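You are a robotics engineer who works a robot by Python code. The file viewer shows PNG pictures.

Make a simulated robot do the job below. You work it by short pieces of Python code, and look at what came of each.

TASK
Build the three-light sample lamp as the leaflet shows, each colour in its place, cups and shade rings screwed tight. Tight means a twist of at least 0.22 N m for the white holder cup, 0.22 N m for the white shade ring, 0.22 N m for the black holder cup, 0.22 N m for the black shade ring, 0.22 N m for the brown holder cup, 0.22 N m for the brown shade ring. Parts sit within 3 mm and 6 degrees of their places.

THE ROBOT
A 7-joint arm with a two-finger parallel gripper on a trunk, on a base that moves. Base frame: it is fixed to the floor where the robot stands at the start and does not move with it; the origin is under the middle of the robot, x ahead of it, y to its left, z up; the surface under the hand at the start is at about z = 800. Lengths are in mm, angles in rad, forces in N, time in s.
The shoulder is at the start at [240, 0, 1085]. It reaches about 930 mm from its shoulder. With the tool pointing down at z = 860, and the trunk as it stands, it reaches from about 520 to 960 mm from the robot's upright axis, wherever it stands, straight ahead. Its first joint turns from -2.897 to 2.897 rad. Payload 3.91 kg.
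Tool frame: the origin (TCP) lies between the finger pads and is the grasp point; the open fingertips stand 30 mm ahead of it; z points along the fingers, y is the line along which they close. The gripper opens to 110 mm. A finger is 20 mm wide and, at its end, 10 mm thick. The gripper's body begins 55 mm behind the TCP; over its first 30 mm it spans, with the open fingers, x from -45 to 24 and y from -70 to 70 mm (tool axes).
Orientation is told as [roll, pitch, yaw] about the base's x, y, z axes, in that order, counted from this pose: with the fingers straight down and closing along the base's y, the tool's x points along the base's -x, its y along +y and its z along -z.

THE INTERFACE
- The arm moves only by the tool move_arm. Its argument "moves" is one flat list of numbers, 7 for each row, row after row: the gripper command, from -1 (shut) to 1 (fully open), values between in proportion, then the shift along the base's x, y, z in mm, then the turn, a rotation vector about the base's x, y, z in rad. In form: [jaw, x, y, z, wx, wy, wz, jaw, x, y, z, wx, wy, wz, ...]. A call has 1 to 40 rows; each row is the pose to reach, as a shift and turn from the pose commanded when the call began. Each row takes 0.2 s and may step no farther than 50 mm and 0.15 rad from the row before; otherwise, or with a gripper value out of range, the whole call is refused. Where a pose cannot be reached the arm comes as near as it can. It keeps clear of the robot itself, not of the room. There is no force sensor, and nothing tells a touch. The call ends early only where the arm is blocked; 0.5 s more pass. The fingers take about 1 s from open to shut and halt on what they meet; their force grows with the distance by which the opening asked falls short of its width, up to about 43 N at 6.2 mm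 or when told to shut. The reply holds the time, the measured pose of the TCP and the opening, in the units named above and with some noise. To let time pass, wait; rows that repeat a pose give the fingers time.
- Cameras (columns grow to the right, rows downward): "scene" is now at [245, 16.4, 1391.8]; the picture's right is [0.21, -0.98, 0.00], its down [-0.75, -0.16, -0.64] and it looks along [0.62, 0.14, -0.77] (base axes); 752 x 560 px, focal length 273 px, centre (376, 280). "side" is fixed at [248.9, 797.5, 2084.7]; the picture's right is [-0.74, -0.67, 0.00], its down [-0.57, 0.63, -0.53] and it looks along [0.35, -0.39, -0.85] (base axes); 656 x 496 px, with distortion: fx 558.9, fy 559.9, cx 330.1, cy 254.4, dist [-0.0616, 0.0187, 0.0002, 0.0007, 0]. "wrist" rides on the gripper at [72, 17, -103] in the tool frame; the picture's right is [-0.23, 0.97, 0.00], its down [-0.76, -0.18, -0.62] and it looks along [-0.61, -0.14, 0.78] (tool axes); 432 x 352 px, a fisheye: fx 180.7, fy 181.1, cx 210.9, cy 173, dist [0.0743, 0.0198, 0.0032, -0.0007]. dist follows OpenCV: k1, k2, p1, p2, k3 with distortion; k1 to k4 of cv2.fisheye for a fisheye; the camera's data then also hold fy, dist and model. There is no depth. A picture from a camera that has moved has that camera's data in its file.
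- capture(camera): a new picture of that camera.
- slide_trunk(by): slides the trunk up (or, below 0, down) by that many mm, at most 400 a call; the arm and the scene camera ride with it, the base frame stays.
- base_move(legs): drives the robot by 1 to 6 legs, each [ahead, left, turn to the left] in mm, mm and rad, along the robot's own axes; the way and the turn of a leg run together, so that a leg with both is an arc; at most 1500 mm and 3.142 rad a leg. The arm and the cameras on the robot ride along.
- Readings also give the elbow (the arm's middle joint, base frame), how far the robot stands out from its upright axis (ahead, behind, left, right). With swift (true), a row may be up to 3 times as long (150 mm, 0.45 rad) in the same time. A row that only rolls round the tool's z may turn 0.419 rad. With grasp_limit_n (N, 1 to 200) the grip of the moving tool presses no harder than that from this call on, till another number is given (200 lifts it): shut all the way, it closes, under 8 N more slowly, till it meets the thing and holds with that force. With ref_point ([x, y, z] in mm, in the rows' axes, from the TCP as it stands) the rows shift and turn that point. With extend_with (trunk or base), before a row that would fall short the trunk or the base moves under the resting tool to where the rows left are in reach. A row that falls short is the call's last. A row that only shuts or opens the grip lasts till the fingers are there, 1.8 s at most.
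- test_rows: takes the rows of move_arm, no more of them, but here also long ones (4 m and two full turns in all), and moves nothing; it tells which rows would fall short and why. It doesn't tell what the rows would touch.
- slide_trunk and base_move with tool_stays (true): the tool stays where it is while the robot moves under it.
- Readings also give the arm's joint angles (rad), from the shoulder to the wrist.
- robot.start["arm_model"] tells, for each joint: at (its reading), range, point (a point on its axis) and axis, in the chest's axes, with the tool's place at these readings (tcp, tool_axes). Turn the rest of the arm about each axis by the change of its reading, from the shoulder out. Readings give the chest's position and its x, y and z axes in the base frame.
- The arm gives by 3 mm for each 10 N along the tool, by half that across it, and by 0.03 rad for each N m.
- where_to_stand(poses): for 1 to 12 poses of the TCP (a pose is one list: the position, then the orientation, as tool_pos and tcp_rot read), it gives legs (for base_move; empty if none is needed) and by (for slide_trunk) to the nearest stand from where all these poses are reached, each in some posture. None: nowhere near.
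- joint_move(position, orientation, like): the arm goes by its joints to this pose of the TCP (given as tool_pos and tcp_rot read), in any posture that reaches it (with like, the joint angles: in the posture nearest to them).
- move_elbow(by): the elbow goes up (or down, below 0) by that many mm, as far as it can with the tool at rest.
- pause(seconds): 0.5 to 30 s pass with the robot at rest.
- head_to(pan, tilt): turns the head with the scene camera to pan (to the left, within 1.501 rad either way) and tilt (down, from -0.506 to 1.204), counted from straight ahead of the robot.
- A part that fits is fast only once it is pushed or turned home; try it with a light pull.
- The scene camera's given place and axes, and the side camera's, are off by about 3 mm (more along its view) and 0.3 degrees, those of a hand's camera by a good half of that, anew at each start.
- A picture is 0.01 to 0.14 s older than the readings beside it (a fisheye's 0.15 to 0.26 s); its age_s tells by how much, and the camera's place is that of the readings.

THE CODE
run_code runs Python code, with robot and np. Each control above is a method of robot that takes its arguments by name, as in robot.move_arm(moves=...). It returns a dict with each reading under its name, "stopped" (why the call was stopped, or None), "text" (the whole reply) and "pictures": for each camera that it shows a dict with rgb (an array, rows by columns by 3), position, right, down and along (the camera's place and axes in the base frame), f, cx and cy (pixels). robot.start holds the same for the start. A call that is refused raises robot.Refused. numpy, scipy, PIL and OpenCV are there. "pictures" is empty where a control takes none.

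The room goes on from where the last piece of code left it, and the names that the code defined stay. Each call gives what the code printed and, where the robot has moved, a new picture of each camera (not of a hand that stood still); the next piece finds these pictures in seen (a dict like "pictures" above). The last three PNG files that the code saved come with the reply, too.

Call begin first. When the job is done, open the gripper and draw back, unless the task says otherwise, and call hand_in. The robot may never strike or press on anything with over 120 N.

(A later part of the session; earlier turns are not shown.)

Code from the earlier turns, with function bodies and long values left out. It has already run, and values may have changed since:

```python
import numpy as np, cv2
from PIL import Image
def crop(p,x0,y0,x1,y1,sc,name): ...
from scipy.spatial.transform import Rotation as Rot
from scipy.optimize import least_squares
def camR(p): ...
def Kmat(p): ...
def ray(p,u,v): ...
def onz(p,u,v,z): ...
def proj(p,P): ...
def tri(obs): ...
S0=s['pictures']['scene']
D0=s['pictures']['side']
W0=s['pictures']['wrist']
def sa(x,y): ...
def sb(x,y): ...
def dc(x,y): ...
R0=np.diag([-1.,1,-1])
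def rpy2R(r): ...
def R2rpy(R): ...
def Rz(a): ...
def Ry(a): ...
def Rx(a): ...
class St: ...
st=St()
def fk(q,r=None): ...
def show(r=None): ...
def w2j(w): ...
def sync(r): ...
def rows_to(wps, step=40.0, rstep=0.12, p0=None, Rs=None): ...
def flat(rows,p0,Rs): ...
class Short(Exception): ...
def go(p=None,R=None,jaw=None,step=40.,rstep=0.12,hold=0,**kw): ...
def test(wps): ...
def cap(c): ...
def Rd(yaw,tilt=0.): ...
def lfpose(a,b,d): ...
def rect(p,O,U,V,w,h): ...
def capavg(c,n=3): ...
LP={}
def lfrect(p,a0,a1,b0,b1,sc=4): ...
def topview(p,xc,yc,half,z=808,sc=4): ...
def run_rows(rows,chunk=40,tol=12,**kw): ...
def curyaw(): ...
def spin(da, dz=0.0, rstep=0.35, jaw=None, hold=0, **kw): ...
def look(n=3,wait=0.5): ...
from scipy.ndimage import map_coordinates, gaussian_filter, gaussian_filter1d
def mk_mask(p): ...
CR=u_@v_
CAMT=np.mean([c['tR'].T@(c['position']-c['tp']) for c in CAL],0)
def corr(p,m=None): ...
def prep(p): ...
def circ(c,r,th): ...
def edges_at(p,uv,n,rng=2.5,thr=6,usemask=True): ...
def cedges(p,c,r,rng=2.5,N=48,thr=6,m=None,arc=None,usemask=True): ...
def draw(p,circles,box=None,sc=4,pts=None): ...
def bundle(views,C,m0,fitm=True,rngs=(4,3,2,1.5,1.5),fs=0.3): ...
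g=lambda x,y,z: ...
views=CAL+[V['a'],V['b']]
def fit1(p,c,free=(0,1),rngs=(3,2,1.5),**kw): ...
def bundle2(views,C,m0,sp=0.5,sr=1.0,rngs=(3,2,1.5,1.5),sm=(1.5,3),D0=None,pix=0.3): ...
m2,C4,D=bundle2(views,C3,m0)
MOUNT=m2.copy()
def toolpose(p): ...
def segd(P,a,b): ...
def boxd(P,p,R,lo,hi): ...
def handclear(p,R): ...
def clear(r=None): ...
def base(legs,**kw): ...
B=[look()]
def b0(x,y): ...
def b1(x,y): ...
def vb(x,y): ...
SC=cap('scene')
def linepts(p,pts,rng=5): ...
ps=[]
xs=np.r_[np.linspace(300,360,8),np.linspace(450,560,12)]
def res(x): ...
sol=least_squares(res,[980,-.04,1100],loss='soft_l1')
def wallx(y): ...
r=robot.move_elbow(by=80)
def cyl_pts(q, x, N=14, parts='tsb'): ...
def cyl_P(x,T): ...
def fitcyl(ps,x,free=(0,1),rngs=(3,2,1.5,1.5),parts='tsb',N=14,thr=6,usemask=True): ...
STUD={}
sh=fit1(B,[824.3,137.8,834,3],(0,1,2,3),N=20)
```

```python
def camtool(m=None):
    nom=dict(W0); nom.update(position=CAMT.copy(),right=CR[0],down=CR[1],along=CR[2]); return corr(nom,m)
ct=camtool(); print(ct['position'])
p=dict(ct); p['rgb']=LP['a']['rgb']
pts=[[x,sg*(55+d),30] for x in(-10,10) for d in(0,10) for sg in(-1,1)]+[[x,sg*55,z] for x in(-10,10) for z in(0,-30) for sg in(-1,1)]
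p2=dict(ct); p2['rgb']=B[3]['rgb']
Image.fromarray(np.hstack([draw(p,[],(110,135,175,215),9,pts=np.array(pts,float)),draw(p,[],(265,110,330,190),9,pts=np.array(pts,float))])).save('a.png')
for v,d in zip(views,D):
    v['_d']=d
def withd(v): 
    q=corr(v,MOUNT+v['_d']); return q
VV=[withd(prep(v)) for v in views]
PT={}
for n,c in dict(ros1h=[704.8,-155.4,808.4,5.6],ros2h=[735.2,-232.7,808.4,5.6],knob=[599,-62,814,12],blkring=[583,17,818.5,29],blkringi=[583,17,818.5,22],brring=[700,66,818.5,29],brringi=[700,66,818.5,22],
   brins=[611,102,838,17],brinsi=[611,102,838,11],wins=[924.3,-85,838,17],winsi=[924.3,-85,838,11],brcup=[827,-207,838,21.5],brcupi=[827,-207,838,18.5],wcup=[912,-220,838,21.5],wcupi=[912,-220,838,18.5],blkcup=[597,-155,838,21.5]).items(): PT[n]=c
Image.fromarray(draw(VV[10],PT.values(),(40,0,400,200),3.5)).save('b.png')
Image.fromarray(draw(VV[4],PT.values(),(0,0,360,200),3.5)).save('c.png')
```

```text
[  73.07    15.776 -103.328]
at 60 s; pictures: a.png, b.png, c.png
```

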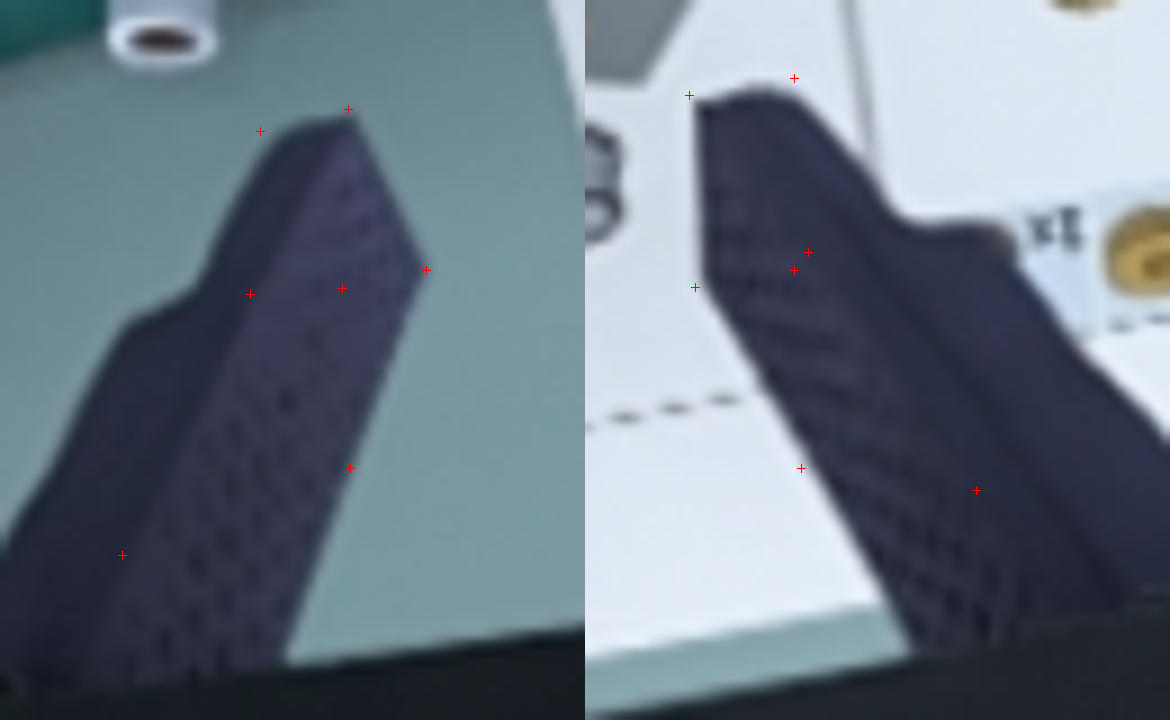

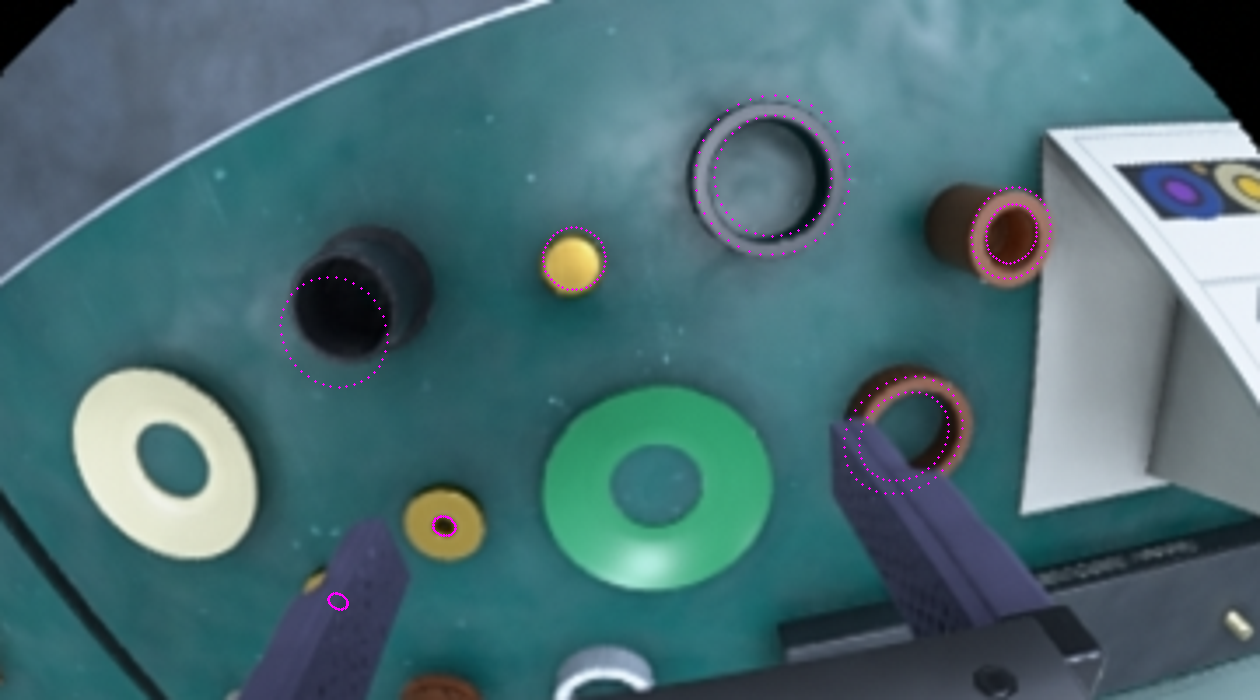

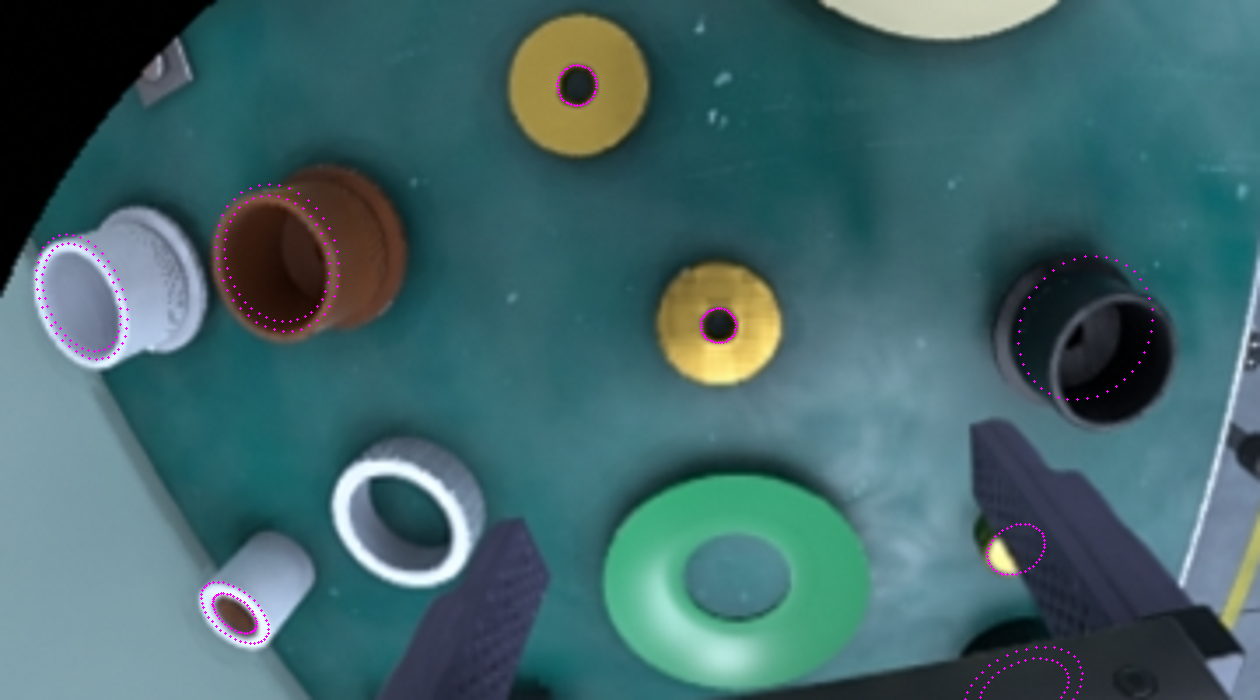

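```python
PT['blkcup']=[585,-148,838,21.5];PT['blkcupi']=[585,-148,838,18.5];PT['brring']=[694,72,818.5,29];PT['brringi']=[694,72,818.5,22]
PT['knob']=[600.5,-63,814,11];PT['blkring']=[585,15,818.5,29];PT['blkringi']=[585,15,818.5,22]
for n in('brcup','brcupi'):PT[n][1]=-205.5
for n in('wcup','wcupi'):PT[n][1]=-217.5
for n in PT:
    PT[n]=fit1(VV,PT[n],(0,1,2,3),rngs=(2.5,2,1.5,1.2,1.2),N=36); print(n,PT[n],fit1.info)
PT.update(C4)
Image.fromarray(draw(VV[10],PT.values(),(40,0,400,200),3.5)).save('b.png')
Image.fromarray(draw(VV[4],PT.values(),(0,0,360,200),3.5)).save('c.png')
Image.fromarray(draw(VV[2],PT.values(),(0,0,432,220),3)).save('a.png')
```

```text
ros1h [ 704.753 -155.379  808.117    5.38 ] (432, 0.15)
ros2h [ 735.191 -232.734  808.382    5.362] (288, 0.16)
knob [601.062 -63.48  816.364  10.587] (290, 0.19)
blkring [586.221  13.328 817.52   25.503] (178, 0.32)
blkringi [584.563  14.988 818.594  23.049] (168, 0.23)
brring [697.166  69.493 818.236  25.218] (205, 0.39)
brringi [697.199  69.381 818.273  25.221] (205, 0.39)
brins [613.239  97.79  839.954  14.913] (91, 0.28)
brinsi [612.663 100.531 840.86   11.796] (89, 0.11)
wins [922.014 -84.811 840.551  18.05 ] (144, 0.12)
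winsi [922.043 -84.569 840.165  10.921] (144, 0.15)
brcup [ 826.034 -204.877  842.596   18.516] (242, 0.16)
brcupi [ 826.034 -204.877  842.596   18.516] (242, 0.16)
wcup [ 907.945 -217.851  845.353   20.072] (76, 0.24)
wcupi [ 908.001 -217.9    845.294   20.067] (76, 0.26)
blkcup [ 588.917 -145.789  843.499   18.842] (341, 0.24)
blkcupi [ 588.917 -145.789  843.499   18.842] (341, 0.24)
at 60 s; pictures: b.png, c.png, a.png
```

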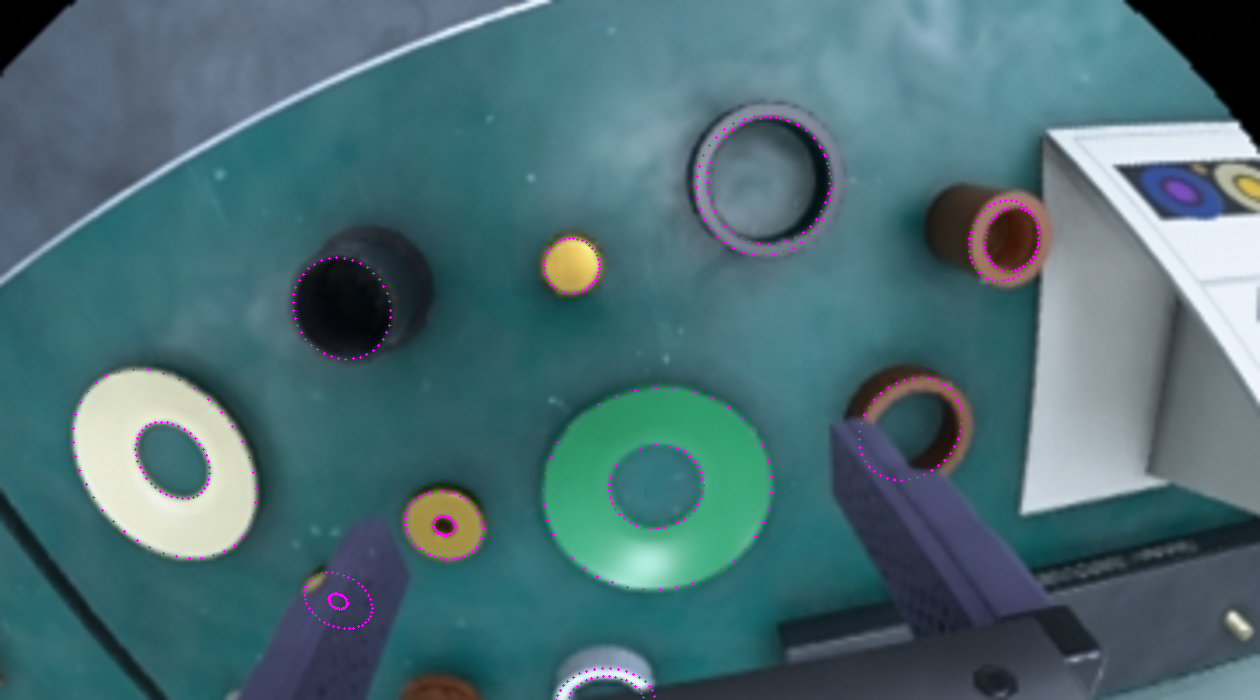

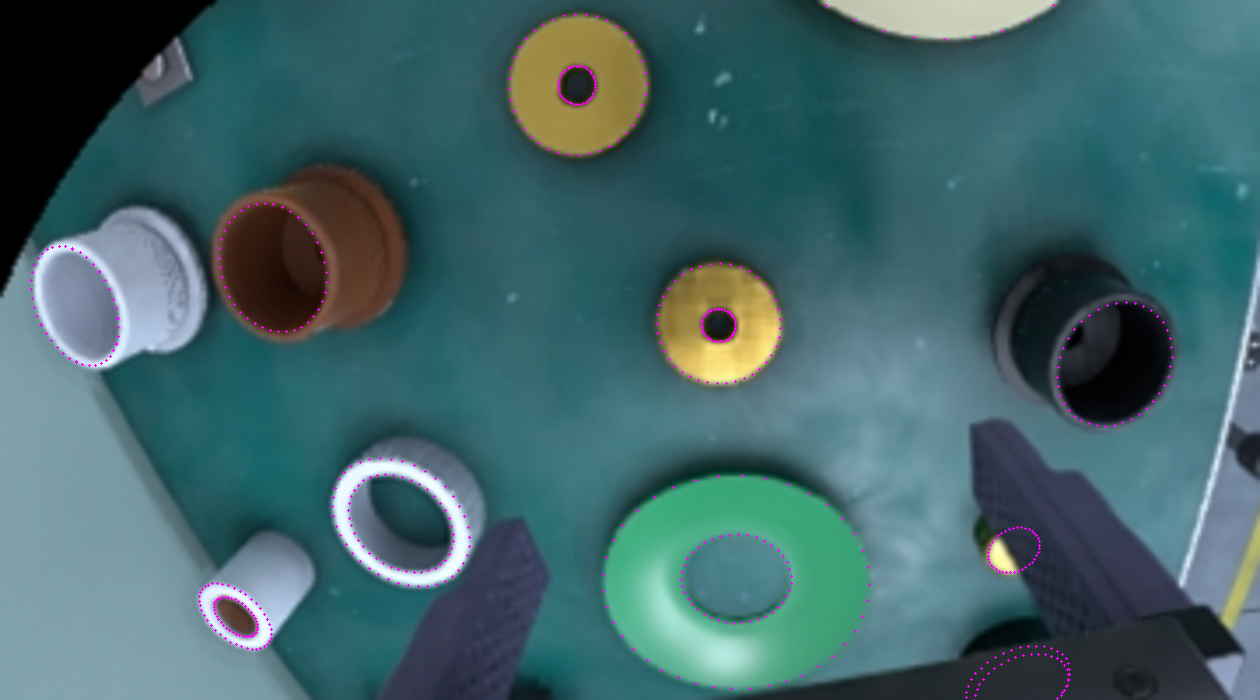

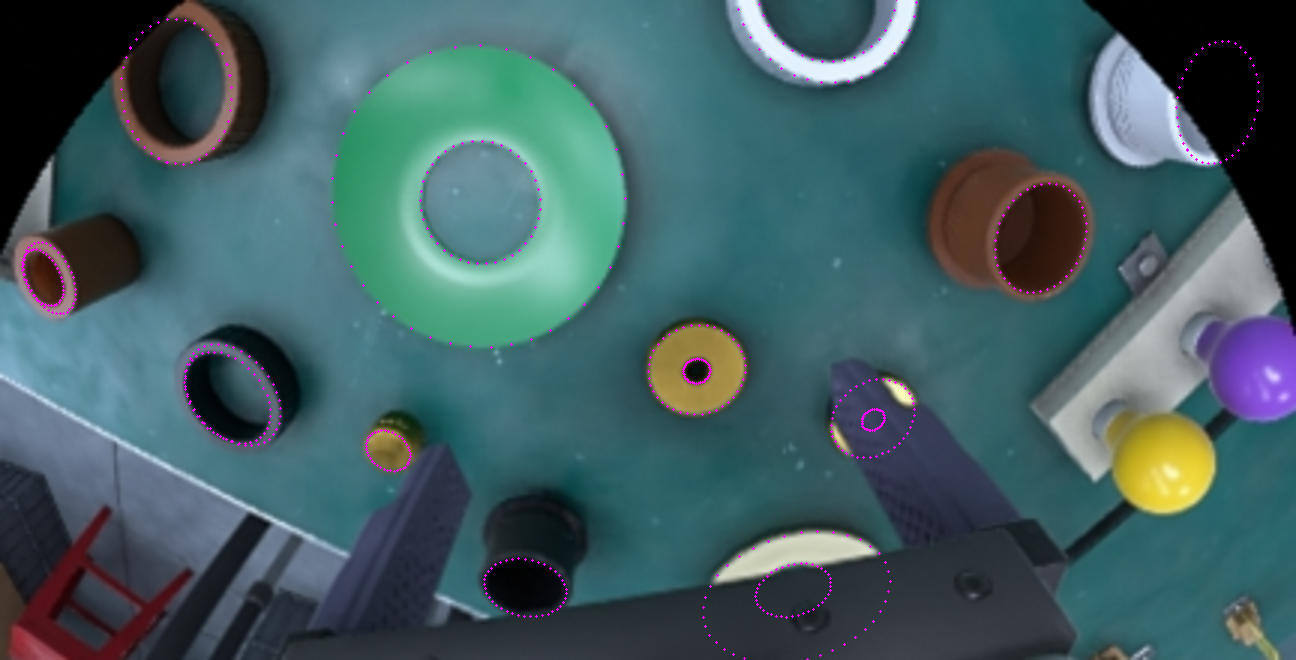

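```python
def edges_pol(p,uv,n,rng,thr,pol,mask):
    prep(p); t=np.arange(-rng-.5,rng+.51,.25)
    S=uv[:,None,:]+t[None,:,None]*n[:,None,:]
    H,W=p['mask'].shape
    ok=(S[...,0].min(1)>1)&(S[...,0].max(1)<W-2)&(S[...,1].min(1)>1)&(S[...,1].max(1)<H-2)
    if mask is not None: ok&=map_coordinates(mask,[S[...,1],S[...,0]],order=0,mode='constant').min(1)>0
    I=np.stack([map_coordinates(p['fl'][...,k],[S[...,1],S[...,0]],order=1,mode='nearest') for k in range(3)],-1)
    dI=gaussian_filter1d(I,1.6,axis=1,order=1,mode='nearest')*4
    if pol is None: G=np.linalg.norm(dI,axis=-1)
    else:
        pv=np.array(pol,float)*np.ones(3); G=np.maximum(dI@(pv/np.linalg.norm(pv)),0)
    Gw=G*np.exp(-.5*(t/(rng*1.0))**2)
    k=Gw[:,2:-2].argmax(1)+2; i=np.arange(len(k))
    for _ in range(4):
        k=np.clip(k+(G[i,k+1]>G[i,k]).astype(int)-((G[i,k-1]>G[i,k])&(G[i,k+1]<=G[i,k])).astype(int),1,len(t)-2)
    a,b,c=G[i,k-1],G[i,k],G[i,k+1]
    ok&=(b>thr)&(b>=a)&(b>=c)&(k>1)&(k<len(t)-2)
    d=t[k]+.25*.5*(a-c)/np.minimum(a-2*b+c,-1e-9)
    return ok,uv+d[:,None]*n
# a feature: dict(kind, f: params->geometry, pol: colour change going outward, ...)
def fsamples(F,g,q):
    k=F['kind']
    if k=='circle':
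        d=q['position'][:2]-g[:2]; a0=np.arctan2(d[1],d[0]); a,b=F.get('arc',(0,2*np.pi)); N=F.get('N',40)
        return a0+a+(b-a)*(np.arange(N)+.5)/N
    if k=='cyl': return cyl_pts(q,g,F.get('N',14),F.get('parts','tsb'))
    if k=='line': return np.linspace(.03,.97,F.get('N',30))
def fpts(F,g,T,e=0.,o=0.):
    k=F['kind']
    if k=='circle': return circ(g[:3],g[3]+o,T+e)
    if k=='cyl':
        T2=T.copy(); T2[:,0]+=e*(T[:,2]==0); T2[:,1]+=e*(T[:,2]==1); g2=np.array(g,float); g2[3]+=o; return cyl_P(g2,T2)
    if k=='line':
        d=g[3:6]-g[:3]; nn=np.array([d[1],-d[0],0])/np.hypot(d[0],d[1]); return g[:3]+(T+e)[:,None]*d+o*nn
def fmeasure(F,g,p,q,rng,mask):
    T=fsamples(F,g,q); uv=proj(q,fpts(F,g,T)); tg=proj(q,fpts(F,g,T,1e-3))-uv; tg/=np.linalg.norm(tg,axis=1)[:,None]+1e-12
    n=np.stack([tg[:,1],-tg[:,0]],1); n*=np.sign(((proj(q,fpts(F,g,T,0,.01))-uv)*n).sum(1))[:,None]
    ok,e=edges_pol(p,uv,n,min(rng,F.get('maxr',99)),F.get('thr',6),F.get('pol'),mask)
    return T[ok],e[ok],n[ok]
def solve(views,feats,x,free,D=None,posefree=True,sp=(.7,.7,.7),sr=1.0,rngs=(3,2,1.5,1.5),pix=.3,prior=None,masks=None,verbose=False):
    # x: dict of params; free: list of names. D: per view correction (world shift, world rot mrad)
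    nv=len(views); x=dict(x); D=np.zeros((nv,6)) if D is None else np.array(D,float).reshape(nv,6)
    base=[corr(prep(p)) for p in views]
    def mkq(b,d):
        q=dict(b); q['position']=b['position']+d[:3]; q['right'],q['down'],q['along']=camR(b)@Rot.from_rotvec(d[3:]*1e-3).as_matrix().T; return q
    sig=np.r_[sp,[sr]*3]; nf=len(free)
    for rng in rngs:
        E=[]
        for vi,p in enumerate(views):
            q=mkq(base[vi],D[vi]); mk=p['mask'] if masks is None else masks[vi]
            for fi,F in enumerate(feats):
                T,e,n=fmeasure(F,np.array(F['f'](x),float),p,q,rng,mk)
                if len(T)>=5: E.append((vi,fi,T,e,n))
        y0=np.r_[[x[k] for k in free],D.ravel() if posefree else []]
        def raw(y):
            z=dict(x); z.update(zip(free,y[:nf])); Dd=y[nf:].reshape(nv,6) if posefree else D
            qs=[mkq(b,d) for b,d in zip(base,Dd)]; gs=[np.array(F['f'](z),float) for F in feats]
            return z,Dd,[((proj(qs[vi],fpts(feats[fi],gs[fi],T))-e)*n).sum(1) for vi,fi,T,e,n in E]
        px=pix if rng<2.5 else 1.
        def res(y):
            z,Dd,o=raw(y); o=np.concatenate(o+[np.zeros(0)]); o=np.sign(o)*np.sqrt(np.log1p((o/px)**2))
            return np.r_[o,(y-y0)*.01,(Dd/sig).ravel() if posefree else [],[(z[k]-m)/s_ for k,(m,s_) in (prior or {}).items()]]
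        sol=least_squares(res,y0,max_nfev=20); x,D,o=raw(sol.x)
    per={}
    for (vi,fi,*_),oo in zip(E,o): per.setdefault(feats[fi].get('name',fi),[]).extend(oo)
    solve.info={k:(len(v),round(float(np.median(np.abs(v))),2)) for k,v in per.items()}
    solve.sd=np.sqrt(np.diag(np.linalg.inv(sol.jac.T@sol.jac)))
    return x,D,[mkq(b,d) for b,d in zip(base,D)]
def fdraw(q,feats,x,box=(40,0,400,200),sc=3.5,o=None,col=(255,0,255)):
    x0,y0,x1,y1=box
    if o is None: o=np.array(Image.fromarray(q['rgb'][y0:y1,x0:x1]).resize((int((x1-x0)*sc),int((y1-y0)*sc)),Image.BICUBIC))
    for F in feats:
        g=np.array(F['f'](x),float); uv=(proj(q,fpts(F,g,fsamples(F,g,q)))-[x0,y0]+.5)*sc-.5
        for u,v in uv:
            if abs(u)<5e3 and abs(v)<5e3: cv2.circle(o,(int(round(u)),int(round(v))),1,col,-1)
    return o
def bpt(x,a,b,z):  # a: along the row (to the left), b: toward the wall
    c,s_=np.cos(x['a']*1e-3),np.sin(x['a']*1e-3); return np.array([x['x']+b*c-a*s_,x['y']+b*s_+a*c,z])
BM=dict(x=866.3,y=199.1,a=28.6,sp=124.,zb=825.,zs=843.,rs=4.7,hl=193.,bf=-57.5,bb=46.,ka=-62.,kb=-44.,kz=836.5,kr=2.6,kr2=3.)
def studF(i): return dict(kind='cyl',name='s%d'%i,pol=-1,thr=10,f=lambda x:[*bpt(x,(2-i)*x['sp'],0,x['zs']),x['rs'],x['zb']+x.get('zo',0)])
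shaftF=dict(kind='circle',name='shaft',N=16,pol=-1,thr=10,f=lambda x:[*bpt(x,x['ka'],x['kb'],x['kz']),x['kr']])
def lineF(n,a,b,pol,N): return dict(kind='line',name=n,N=N,pol=pol,thr=2.5,f=lambda x:[*bpt(x,*a(x),x['zb']),*bpt(x,*b(x),x['zb'])])
EDG=[lineF('front',lambda x:(x['hl'],x['bf']),lambda x:(-x['hl'],x['bf']),(-1,-.7,-.9),60),
     lineF('back',lambda x:(-x['hl'],x['bb']),lambda x:(x['hl'],x['bb']),(-1,.3,0),60),
     lineF('right',lambda x:(-x['hl'],x['bf']),lambda x:(-x['hl'],x['bb']),(-1,0,-.3),25),
     lineF('left',lambda x:(x['hl'],x['bb']),lambda x:(x['hl'],x['bf']),(-1,0,-.3),25)]
BF=[studF(1),studF(2),studF(3),shaftF]+EDG
BM['zo']=1.
BM,DB,QB=solve(B,BF,BM,[k for k in BM if k!='kr2'],rngs=(4,3,2,1.5,1.5))
print({k:round(float(v),2) for k,v in BM.items()}); print(solve.info); print(solve.sd[:15]); print(DB)
Image.fromarray(fdraw(QB[3],BF,BM,(60,0,432,200))).save('a.png');Image.fromarray(fdraw(QB[7],BF,BM,(60,0,432,200))).save('b.png')
```

```text
{'x': 866.17, 'y': 199.0, 'a': 28.94, 'sp': 124.29, 'zb': 824.89, 'zs': 842.63, 'rs': 4.79, 'hl': 193.87, 'bf': -59.04, 'bb': 48.4, 'ka': -62.13, 'kb': -43.97, 'kz': 837.07, 'kr': 2.2, 'kr2': 3.0, 'zo': 1.63}
{'s2': (305, 0.13), 's3': (294, 0.19), 'shaft': (144, 0.19), 'front': (374, 0.13), 'back': (324, 0.19), 'right': (144, 0.22), 's1': (149, 0.18), 'left': (58, 0.17)}
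[0.278 0.284 0.392 0.285 0.499 0.463 0.024 0.444 0.139 0.128 0.154 0.115 0.481 0.034 0.125]
[[ 0.403  0.071  0.553 -0.068  0.255  0.392]
 [ 0.994  0.384 -0.905 -2.358 -0.497  0.305]
 [ 0.109 -0.084 -0.741 -0.092  0.526 -1.033]
 [-0.592  0.011 -0.248 -0.541  0.257 -0.484]
 [-1.374 -1.849 -0.272 -0.375  1.442 -0.343]
 [ 0.189 -0.759  0.219  1.561  0.382 -0.872]
 [-0.44   0.256 -0.217  1.378  0.685 -0.421]
 [-0.136  0.285  0.891  0.752  0.631  0.257]
 [ 0.854  1.687  0.722  1.585  0.248  1.48 ]]
at 60 s; pictures: a.png, b.png
```

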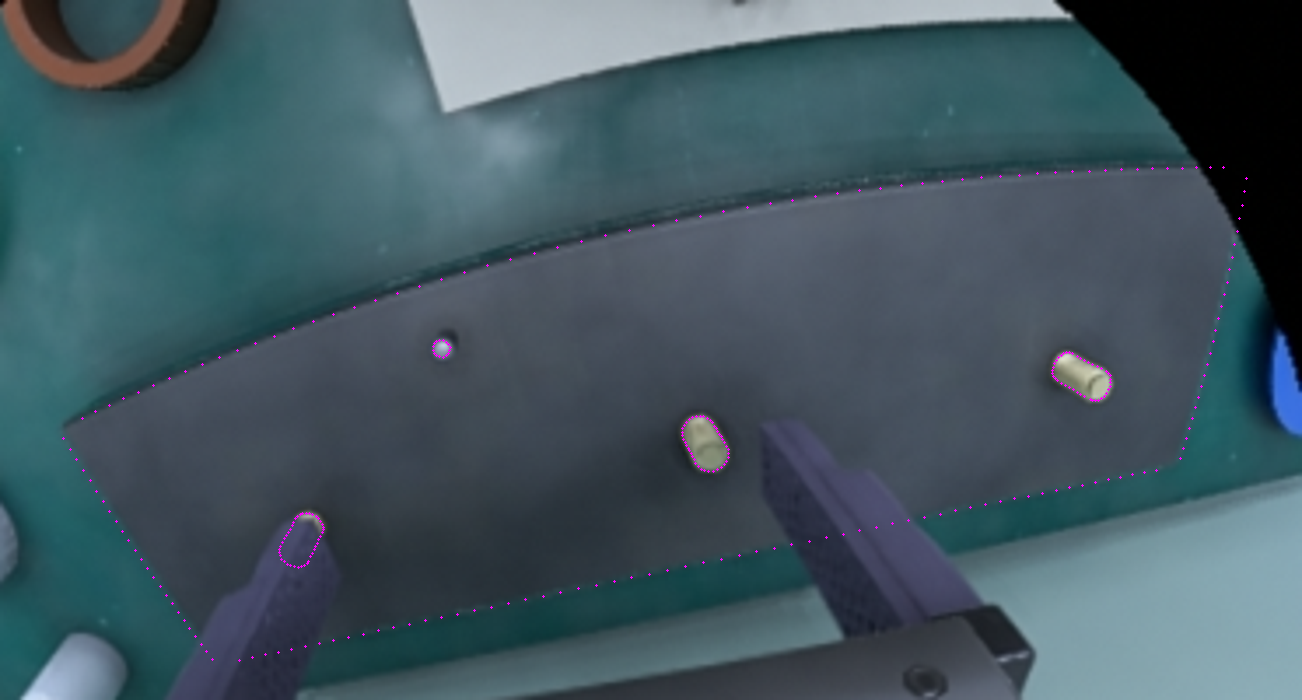

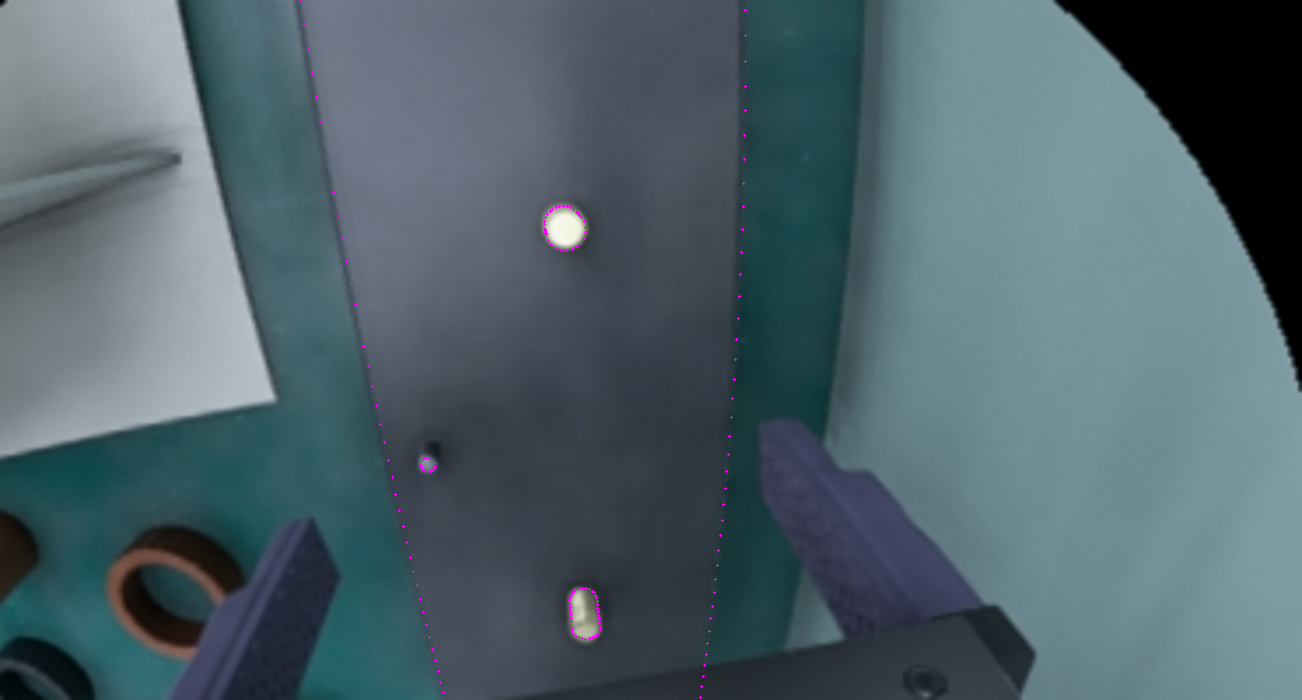

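```python
def toolq(q):
    R=camR(q).T@camR(ct); u_,_,v_=np.linalg.svd(R); R=u_@v_
    return q['position']-R@ct['position'],R
def cF(name,r,pol=None,dz=0.,**kw): return dict(kind='circle',name=name,pol=pol,f=lambda x:[x['px'],x['py'],x['pz']+dz,r+x.get('dr',0)*(1 if not name.endswith('i') else -1)],**kw)
ROSF=[cF('o',19.65,(-1,-.6,0),N=60),cF('i',5.38,(1,.8,.3),N=24)]
def find(p,feats,pos,free=('px','py'),rngs=(4,3,2,1.5),**kw):
    x,_,q=solve([p],feats,dict(px=pos[0],py=pos[1],pz=pos[2],dr=0.),list(free),posefree=False,rngs=rngs,**kw)
    return np.array([x['px'],x['py'],x['pz']]),x,q[0]
def centre(feats,pos,n=3,tol=0.35,off=(0,0),rngs=(4,3,2,1.5)):
    for i in range(n+1):
        p=look(); P,x,q=find(p,feats,pos,rngs=rngs); tp,tR=toolq(q); pos=P
        e=P-(tp+30*tR[:,2]); print('part',P,'tip',tp+30*tR[:,2],'err',e,solve.info)
        e=e[:2]-np.array(off)
        if np.linalg.norm(e)<tol or i==n: break
        go(st.p+np.r_[e,0],hold=1)
    return P,x,q
go([850,40,950],Rd(-1.0)); go([705,-155,930],Rd(0),jaw=w2j(62)); show()
go([705,-155,852],hold=1); show()
P,x,q=centre(ROSF,PT['ros1'][:3])
Image.fromarray(fdraw(q,ROSF,x,(120,60,320,210),6)).save('a.png')
```

```text
t 63.9 pos [701.5, -155.8, 930.2] rot [0.006, -0.004, 0.002] w 62.2 q [1.358, 1.902, -1.792, 2.279, -1.45, 1.185, -2.285] elb [455.8, -390.5, 1263.1] stop None
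t 64.8 pos [704.5, -155.2, 850.9] rot [0.004, -0.002, 0.0] w 62.2 q [1.279, 1.791, -1.986, 2.236, -1.651, 1.105, -2.217] elb [481.2, -391.0, 1221.0] stop None
part [ 704.788 -155.429  808.411] tip [ 701.766 -153.775  821.176] err [  3.022  -1.654 -12.765] {}
part [ 704.788 -155.429  808.411] tip [ 706.042 -156.759  820.873] err [ -1.254   1.33  -12.462] {}
part [ 704.788 -155.429  808.411] tip [ 705.482 -155.975  821.23 ] err [ -0.694   0.546 -12.819] {}
part [ 704.788 -155.429  808.411] tip [ 704.095 -153.722  820.821] err [  0.693  -1.707 -12.41 ] {}
at 69 s; pictures: scene, wrist, side, a.png
```

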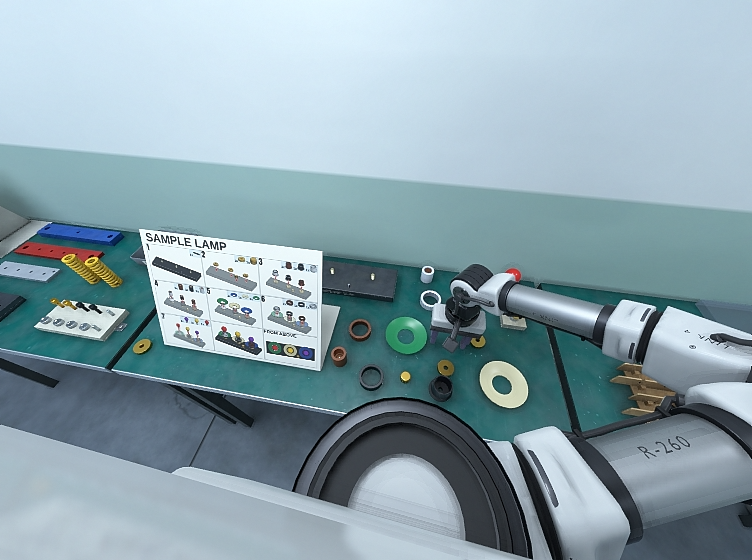

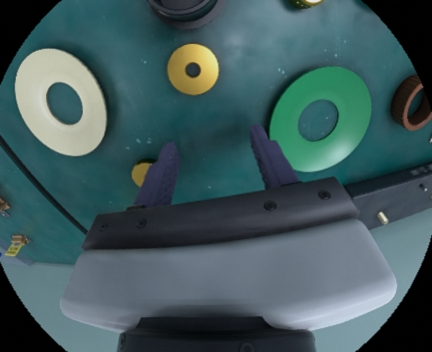

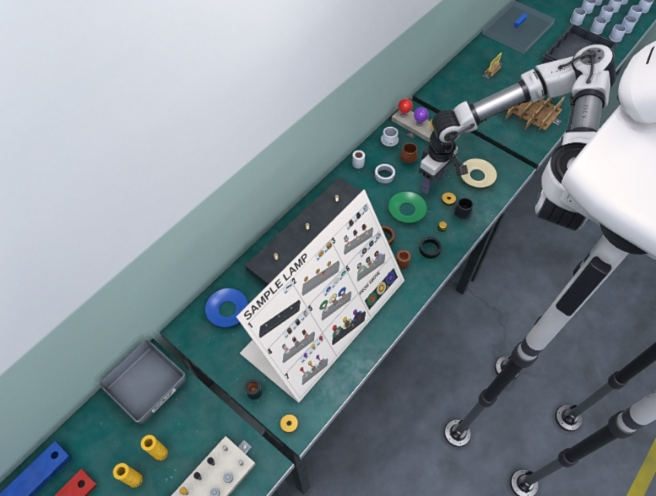

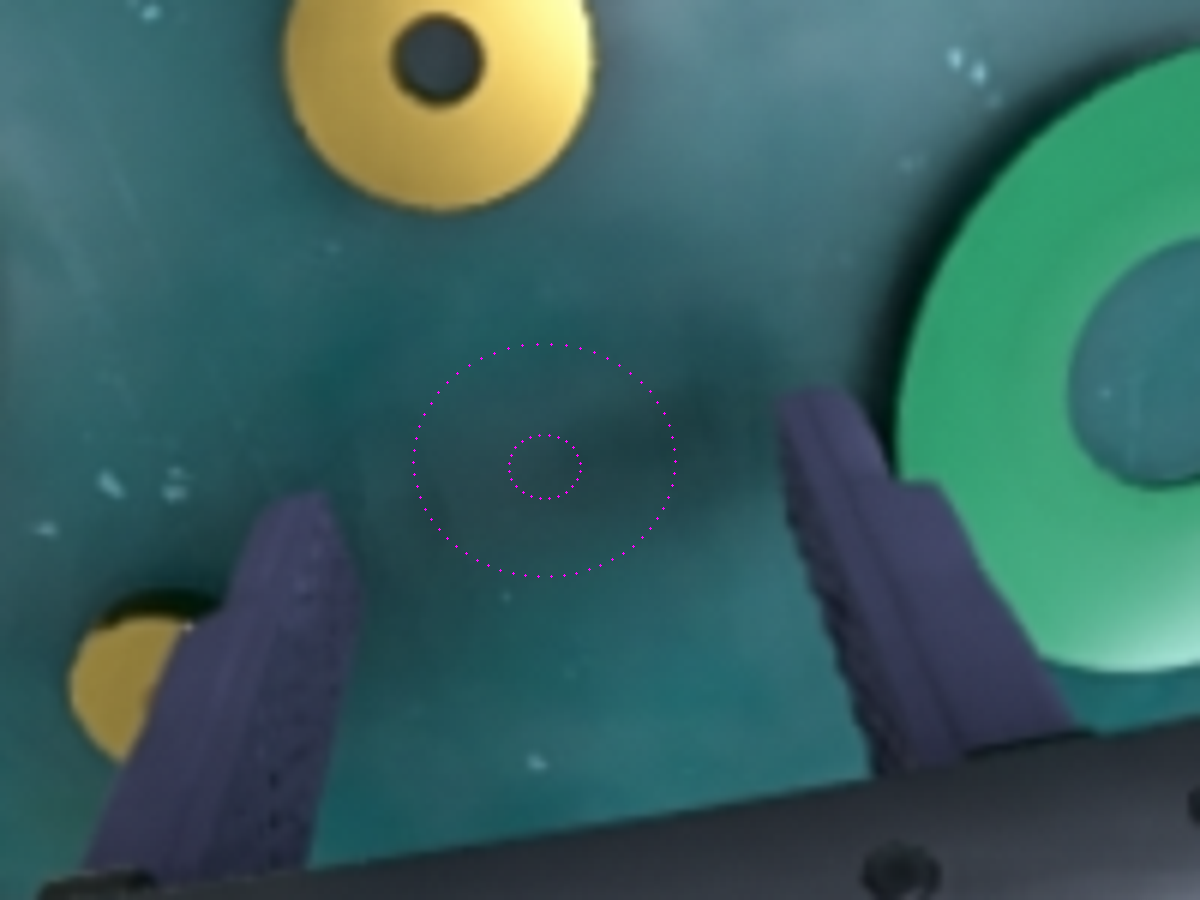

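```python
SD1=cap('side')
d=np.abs(gaussian_filter(SD1['rgb'].astype(float),(.7,.7,0))-gaussian_filter(D0['rgb'].astype(float),(.7,.7,0))).max(-1)
Image.fromarray(np.hstack([SD1['rgb'][80:440,190:520],np.repeat(np.clip(d*4,0,255).astype(np.uint8)[80:440,190:520,None],3,-1)])).resize((1320,720),Image.LANCZOS).save('a.png')
p=look(); print(onz(corr(p),192.5,69.5,808.4))
P,x,q=find(p,ROSF,onz(corr(p),192.5,69.5,808.4)); print(P,solve.info)
```

```text
[ 644.599 -155.05   808.4  ]
[ 644.981 -155.193  808.4  ] {'o': (60, 0.34), 'i': (24, 0.64)}
at 69 s; pictures: scene, wrist, side, a.png
```

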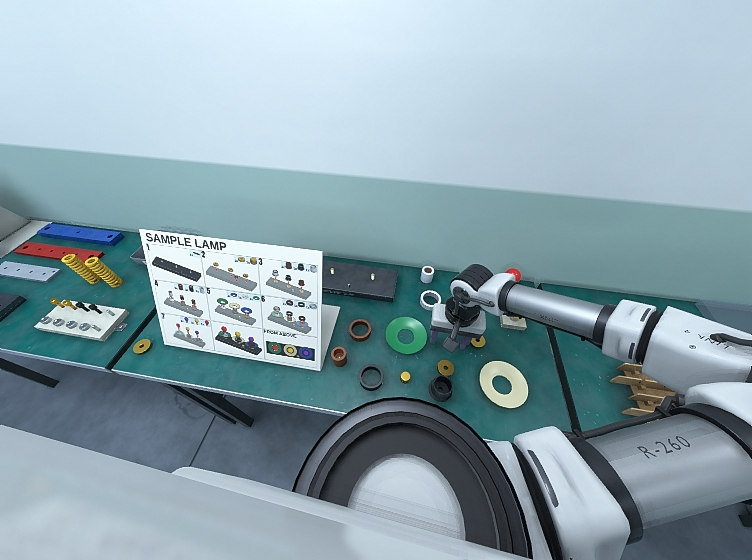

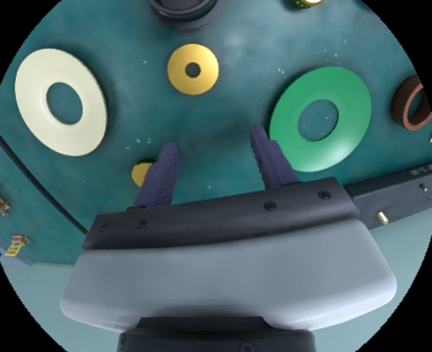

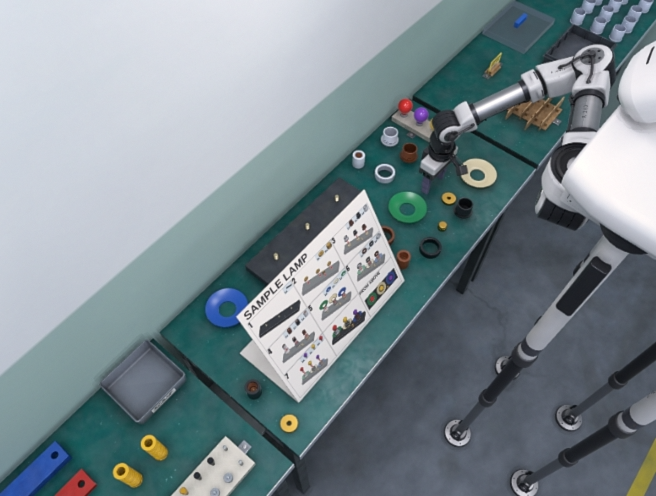

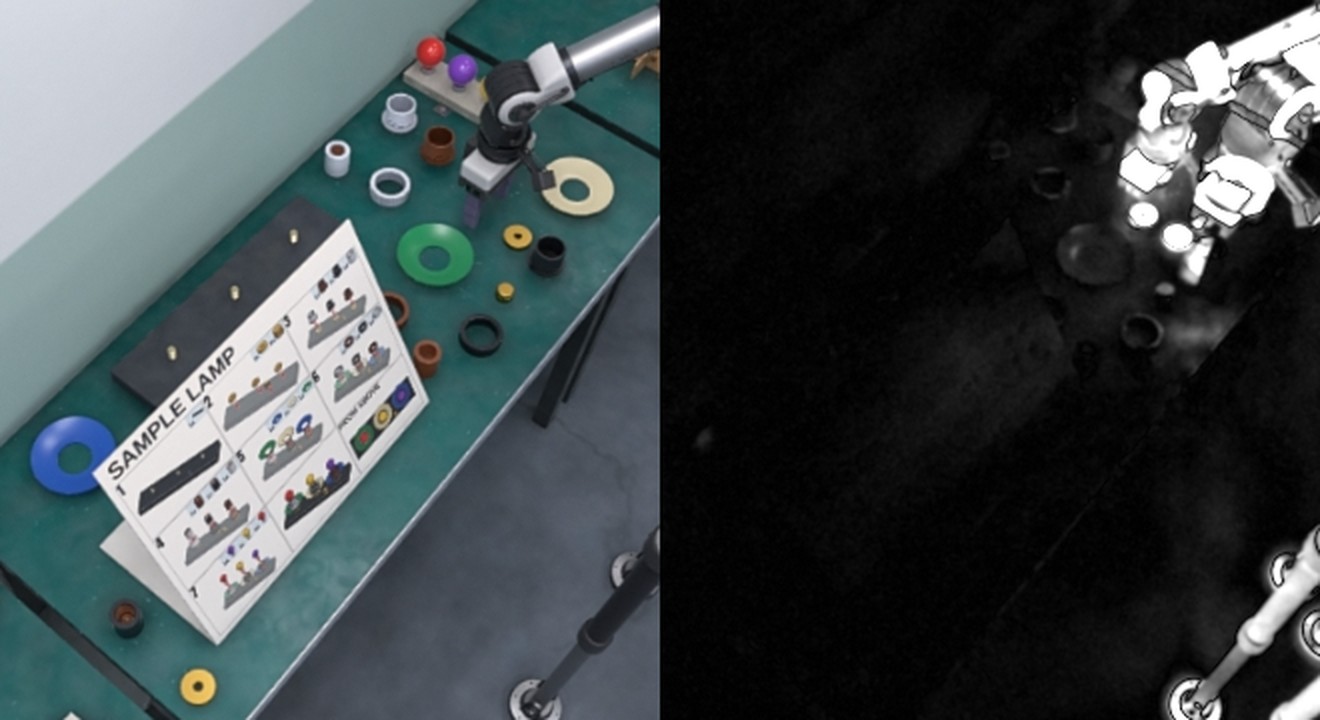

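```python
class Lost(Exception): pass
def find(p,feats,pos,free=('px','py'),rngs=(4,3,2,1.5),minfrac=.4,**kw):
    x,_,q=solve([p],feats,dict(px=pos[0],py=pos[1],pz=pos[2],dr=0.),list(free),posefree=False,rngs=rngs,**kw)
    n=sum(v[0] for v in solve.info.values()); N=sum(F.get('N',40) for F in feats)
    if n<minfrac*N: raise Lost('part not found %d of %d'%(n,N))
    return np.array([x['px'],x['py'],x['pz']]),x,q[0]
go(st.p+[0,0,30]); go([645,-155,882]); go([645,-155,852],hold=1); show()
P,x,q=centre(ROSF,[645,-155.2,808.4],n=4)
Image.fromarray(fdraw(q,ROSF,x,(120,60,320,210),6)).save('a.png')
```

```text
t 71.4 pos [644.5, -154.2, 850.8] rot [0.006, -0.002, -0.002] w 62.2 q [1.389, 1.826, -2.023, 2.41, -1.738, 1.077, -2.142] elb [442.4, -403.3, 1230.0] stop None
part [ 643.778 -156.033  808.4  ] tip [ 642.68  -154.428  820.378] err [  1.097  -1.605 -11.978] {'o': (60, 0.23), 'i': (24, 0.17)}
part [ 643.454 -155.118  808.4  ] tip [ 642.766 -155.068  820.362] err [  0.688  -0.05  -11.962] {'o': (60, 0.18), 'i': (24, 0.15)}
part [ 644.466 -157.549  808.4  ] tip [ 644.786 -157.308  820.378] err [ -0.319  -0.241 -11.978] {'o': (60, 0.17), 'i': (24, 0.29)}
part [ 643.596 -155.805  808.4  ] tip [ 644.467 -156.593  820.597] err [ -0.871   0.788 -12.197] {'o': (60, 0.18), 'i': (24, 0.13)}
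part [ 643.352 -155.915  808.4  ] tip [ 642.304 -155.834  821.974] err [  1.049  -0.081 -13.574] {'o': (60, 0.21), 'i': (24, 0.19)}
at 76 s; pictures: scene, wrist, side, a.png
```

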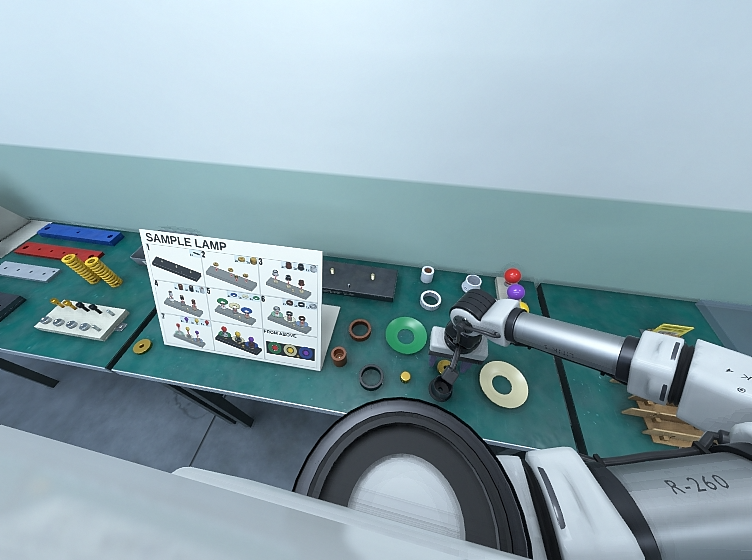

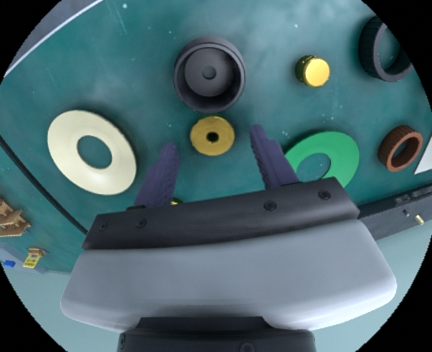

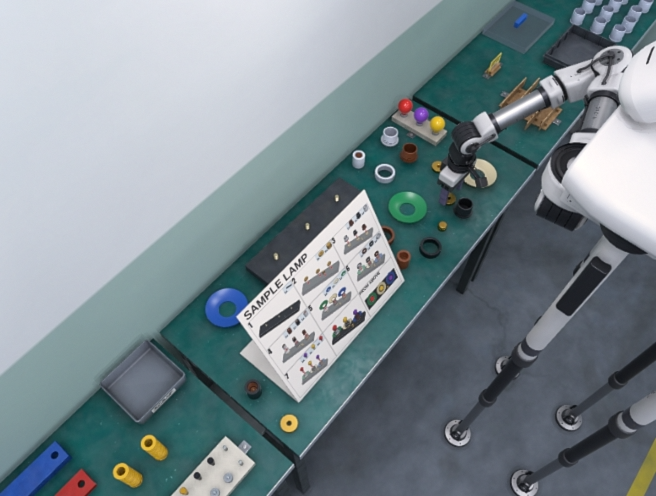

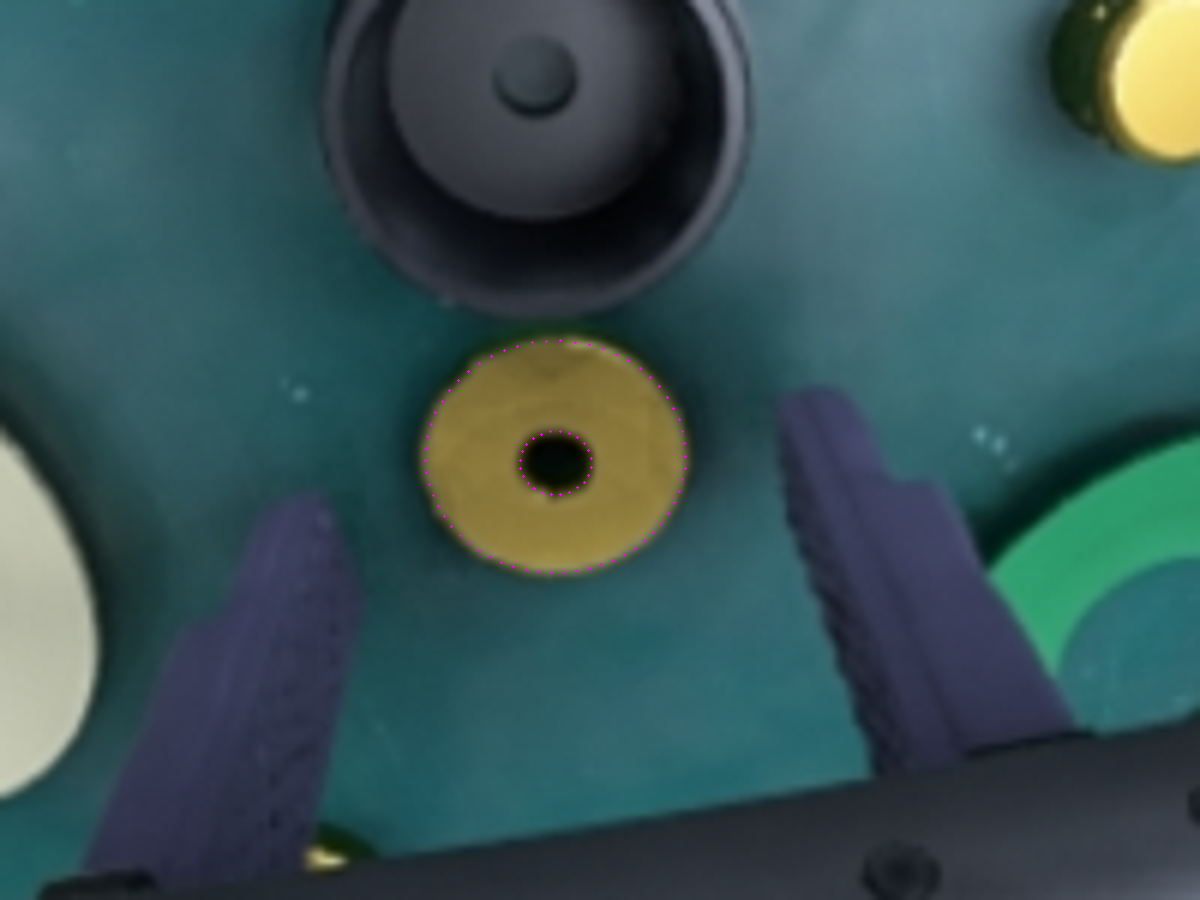

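```python
go(st.p+[0.3,0,-18],step=10,hold=1); show()
p=look(); P,x,q=find(p,ROSF,P); tp,tR=toolq(q); print(P,tp+30*tR[:,2], 'in tool',tR.T@(P-tp))
def grip(n,w=0.,hold=4):
    return run_rows([(st.p,st.R,w2j(w))]*hold,grasp_limit_n=n)
grip(20); show()
p1=look()
go(st.p+[0,0,25],step=12); show()
p2=look()
def flipview(p):
    # the picture with the camera placed in a frame fixed to the tool (x,y,z = R0 @ tool axes, so z is up)
    q=dict(prep(p)); q.update(position=R0@ct['position'],right=R0@ct['right'],down=R0@ct['down'],along=R0@ct['along'],_c=True); return q
for pp in(p1,p2):
    for fr in(('px','py'),('px','py','pz'),('px','py','pz','dr')):
        H,x,q=find(flipview(pp),ROSF,[0,0,-24],free=fr,minfrac=.3); print(fr,H,x['dr'],solve.info)
Image.fromarray(fdraw(q,ROSF,x,(140,80,300,200),7)).save('a.png')
```

```text
t 76.8 pos [644.6, -155.9, 832.9] rot [0.006, -0.002, -0.002] w 62.2 q [1.372, 1.796, -2.068, 2.389, -1.789, 1.065, -2.128] elb [452.9, -401.1, 1215.7] stop None
[ 642.892 -156.504  808.4  ] [ 643.173 -155.883  801.738] in tool [ 0.255 -0.607 23.336]
t 79.7 pos [644.5, -155.9, 832.9] rot [0.006, -0.002, -0.002] w 38.0 q [1.372, 1.796, -2.068, 2.389, -1.789, 1.065, -2.128] elb [452.9, -401.1, 1215.7] stop None
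t 81.3 pos [644.5, -156.2, 858.5] rot [0.006, -0.002, 0.0] w 38.0 q [1.401, 1.824, -2.005, 2.41, -1.728, 1.089, -2.154] elb [441.4, -402.8, 1231.9] stop None
('px', 'py') [  0.128   0.494 -24.   ] 0.0 {'o': (34, 0.26), 'i': (24, 0.19)}
('px', 'py', 'pz') [ -0.448   0.626 -23.041] 0.0 {'o': (34, 0.19), 'i': (24, 0.24)}
('px', 'py', 'pz', 'dr') [  0.007   0.503 -23.895] 0.16804834672186222 {'o': (34, 0.19), 'i': (24, 0.15)}
('px', 'py') [ -0.049   0.608 -24.   ] 0.0 {'o': (34, 0.24), 'i': (24, 0.15)}
('px', 'py', 'pz') [ -0.778   0.719 -22.631] 0.0 {'o': (34, 0.13), 'i': (24, 0.14)}
('px', 'py', 'pz', 'dr') [ -0.565   0.673 -23.024] 0.0719704032389398 {'o': (34, 0.12), 'i': (24, 0.16)}
at 82 s; pictures: scene, wrist, side, a.png
```

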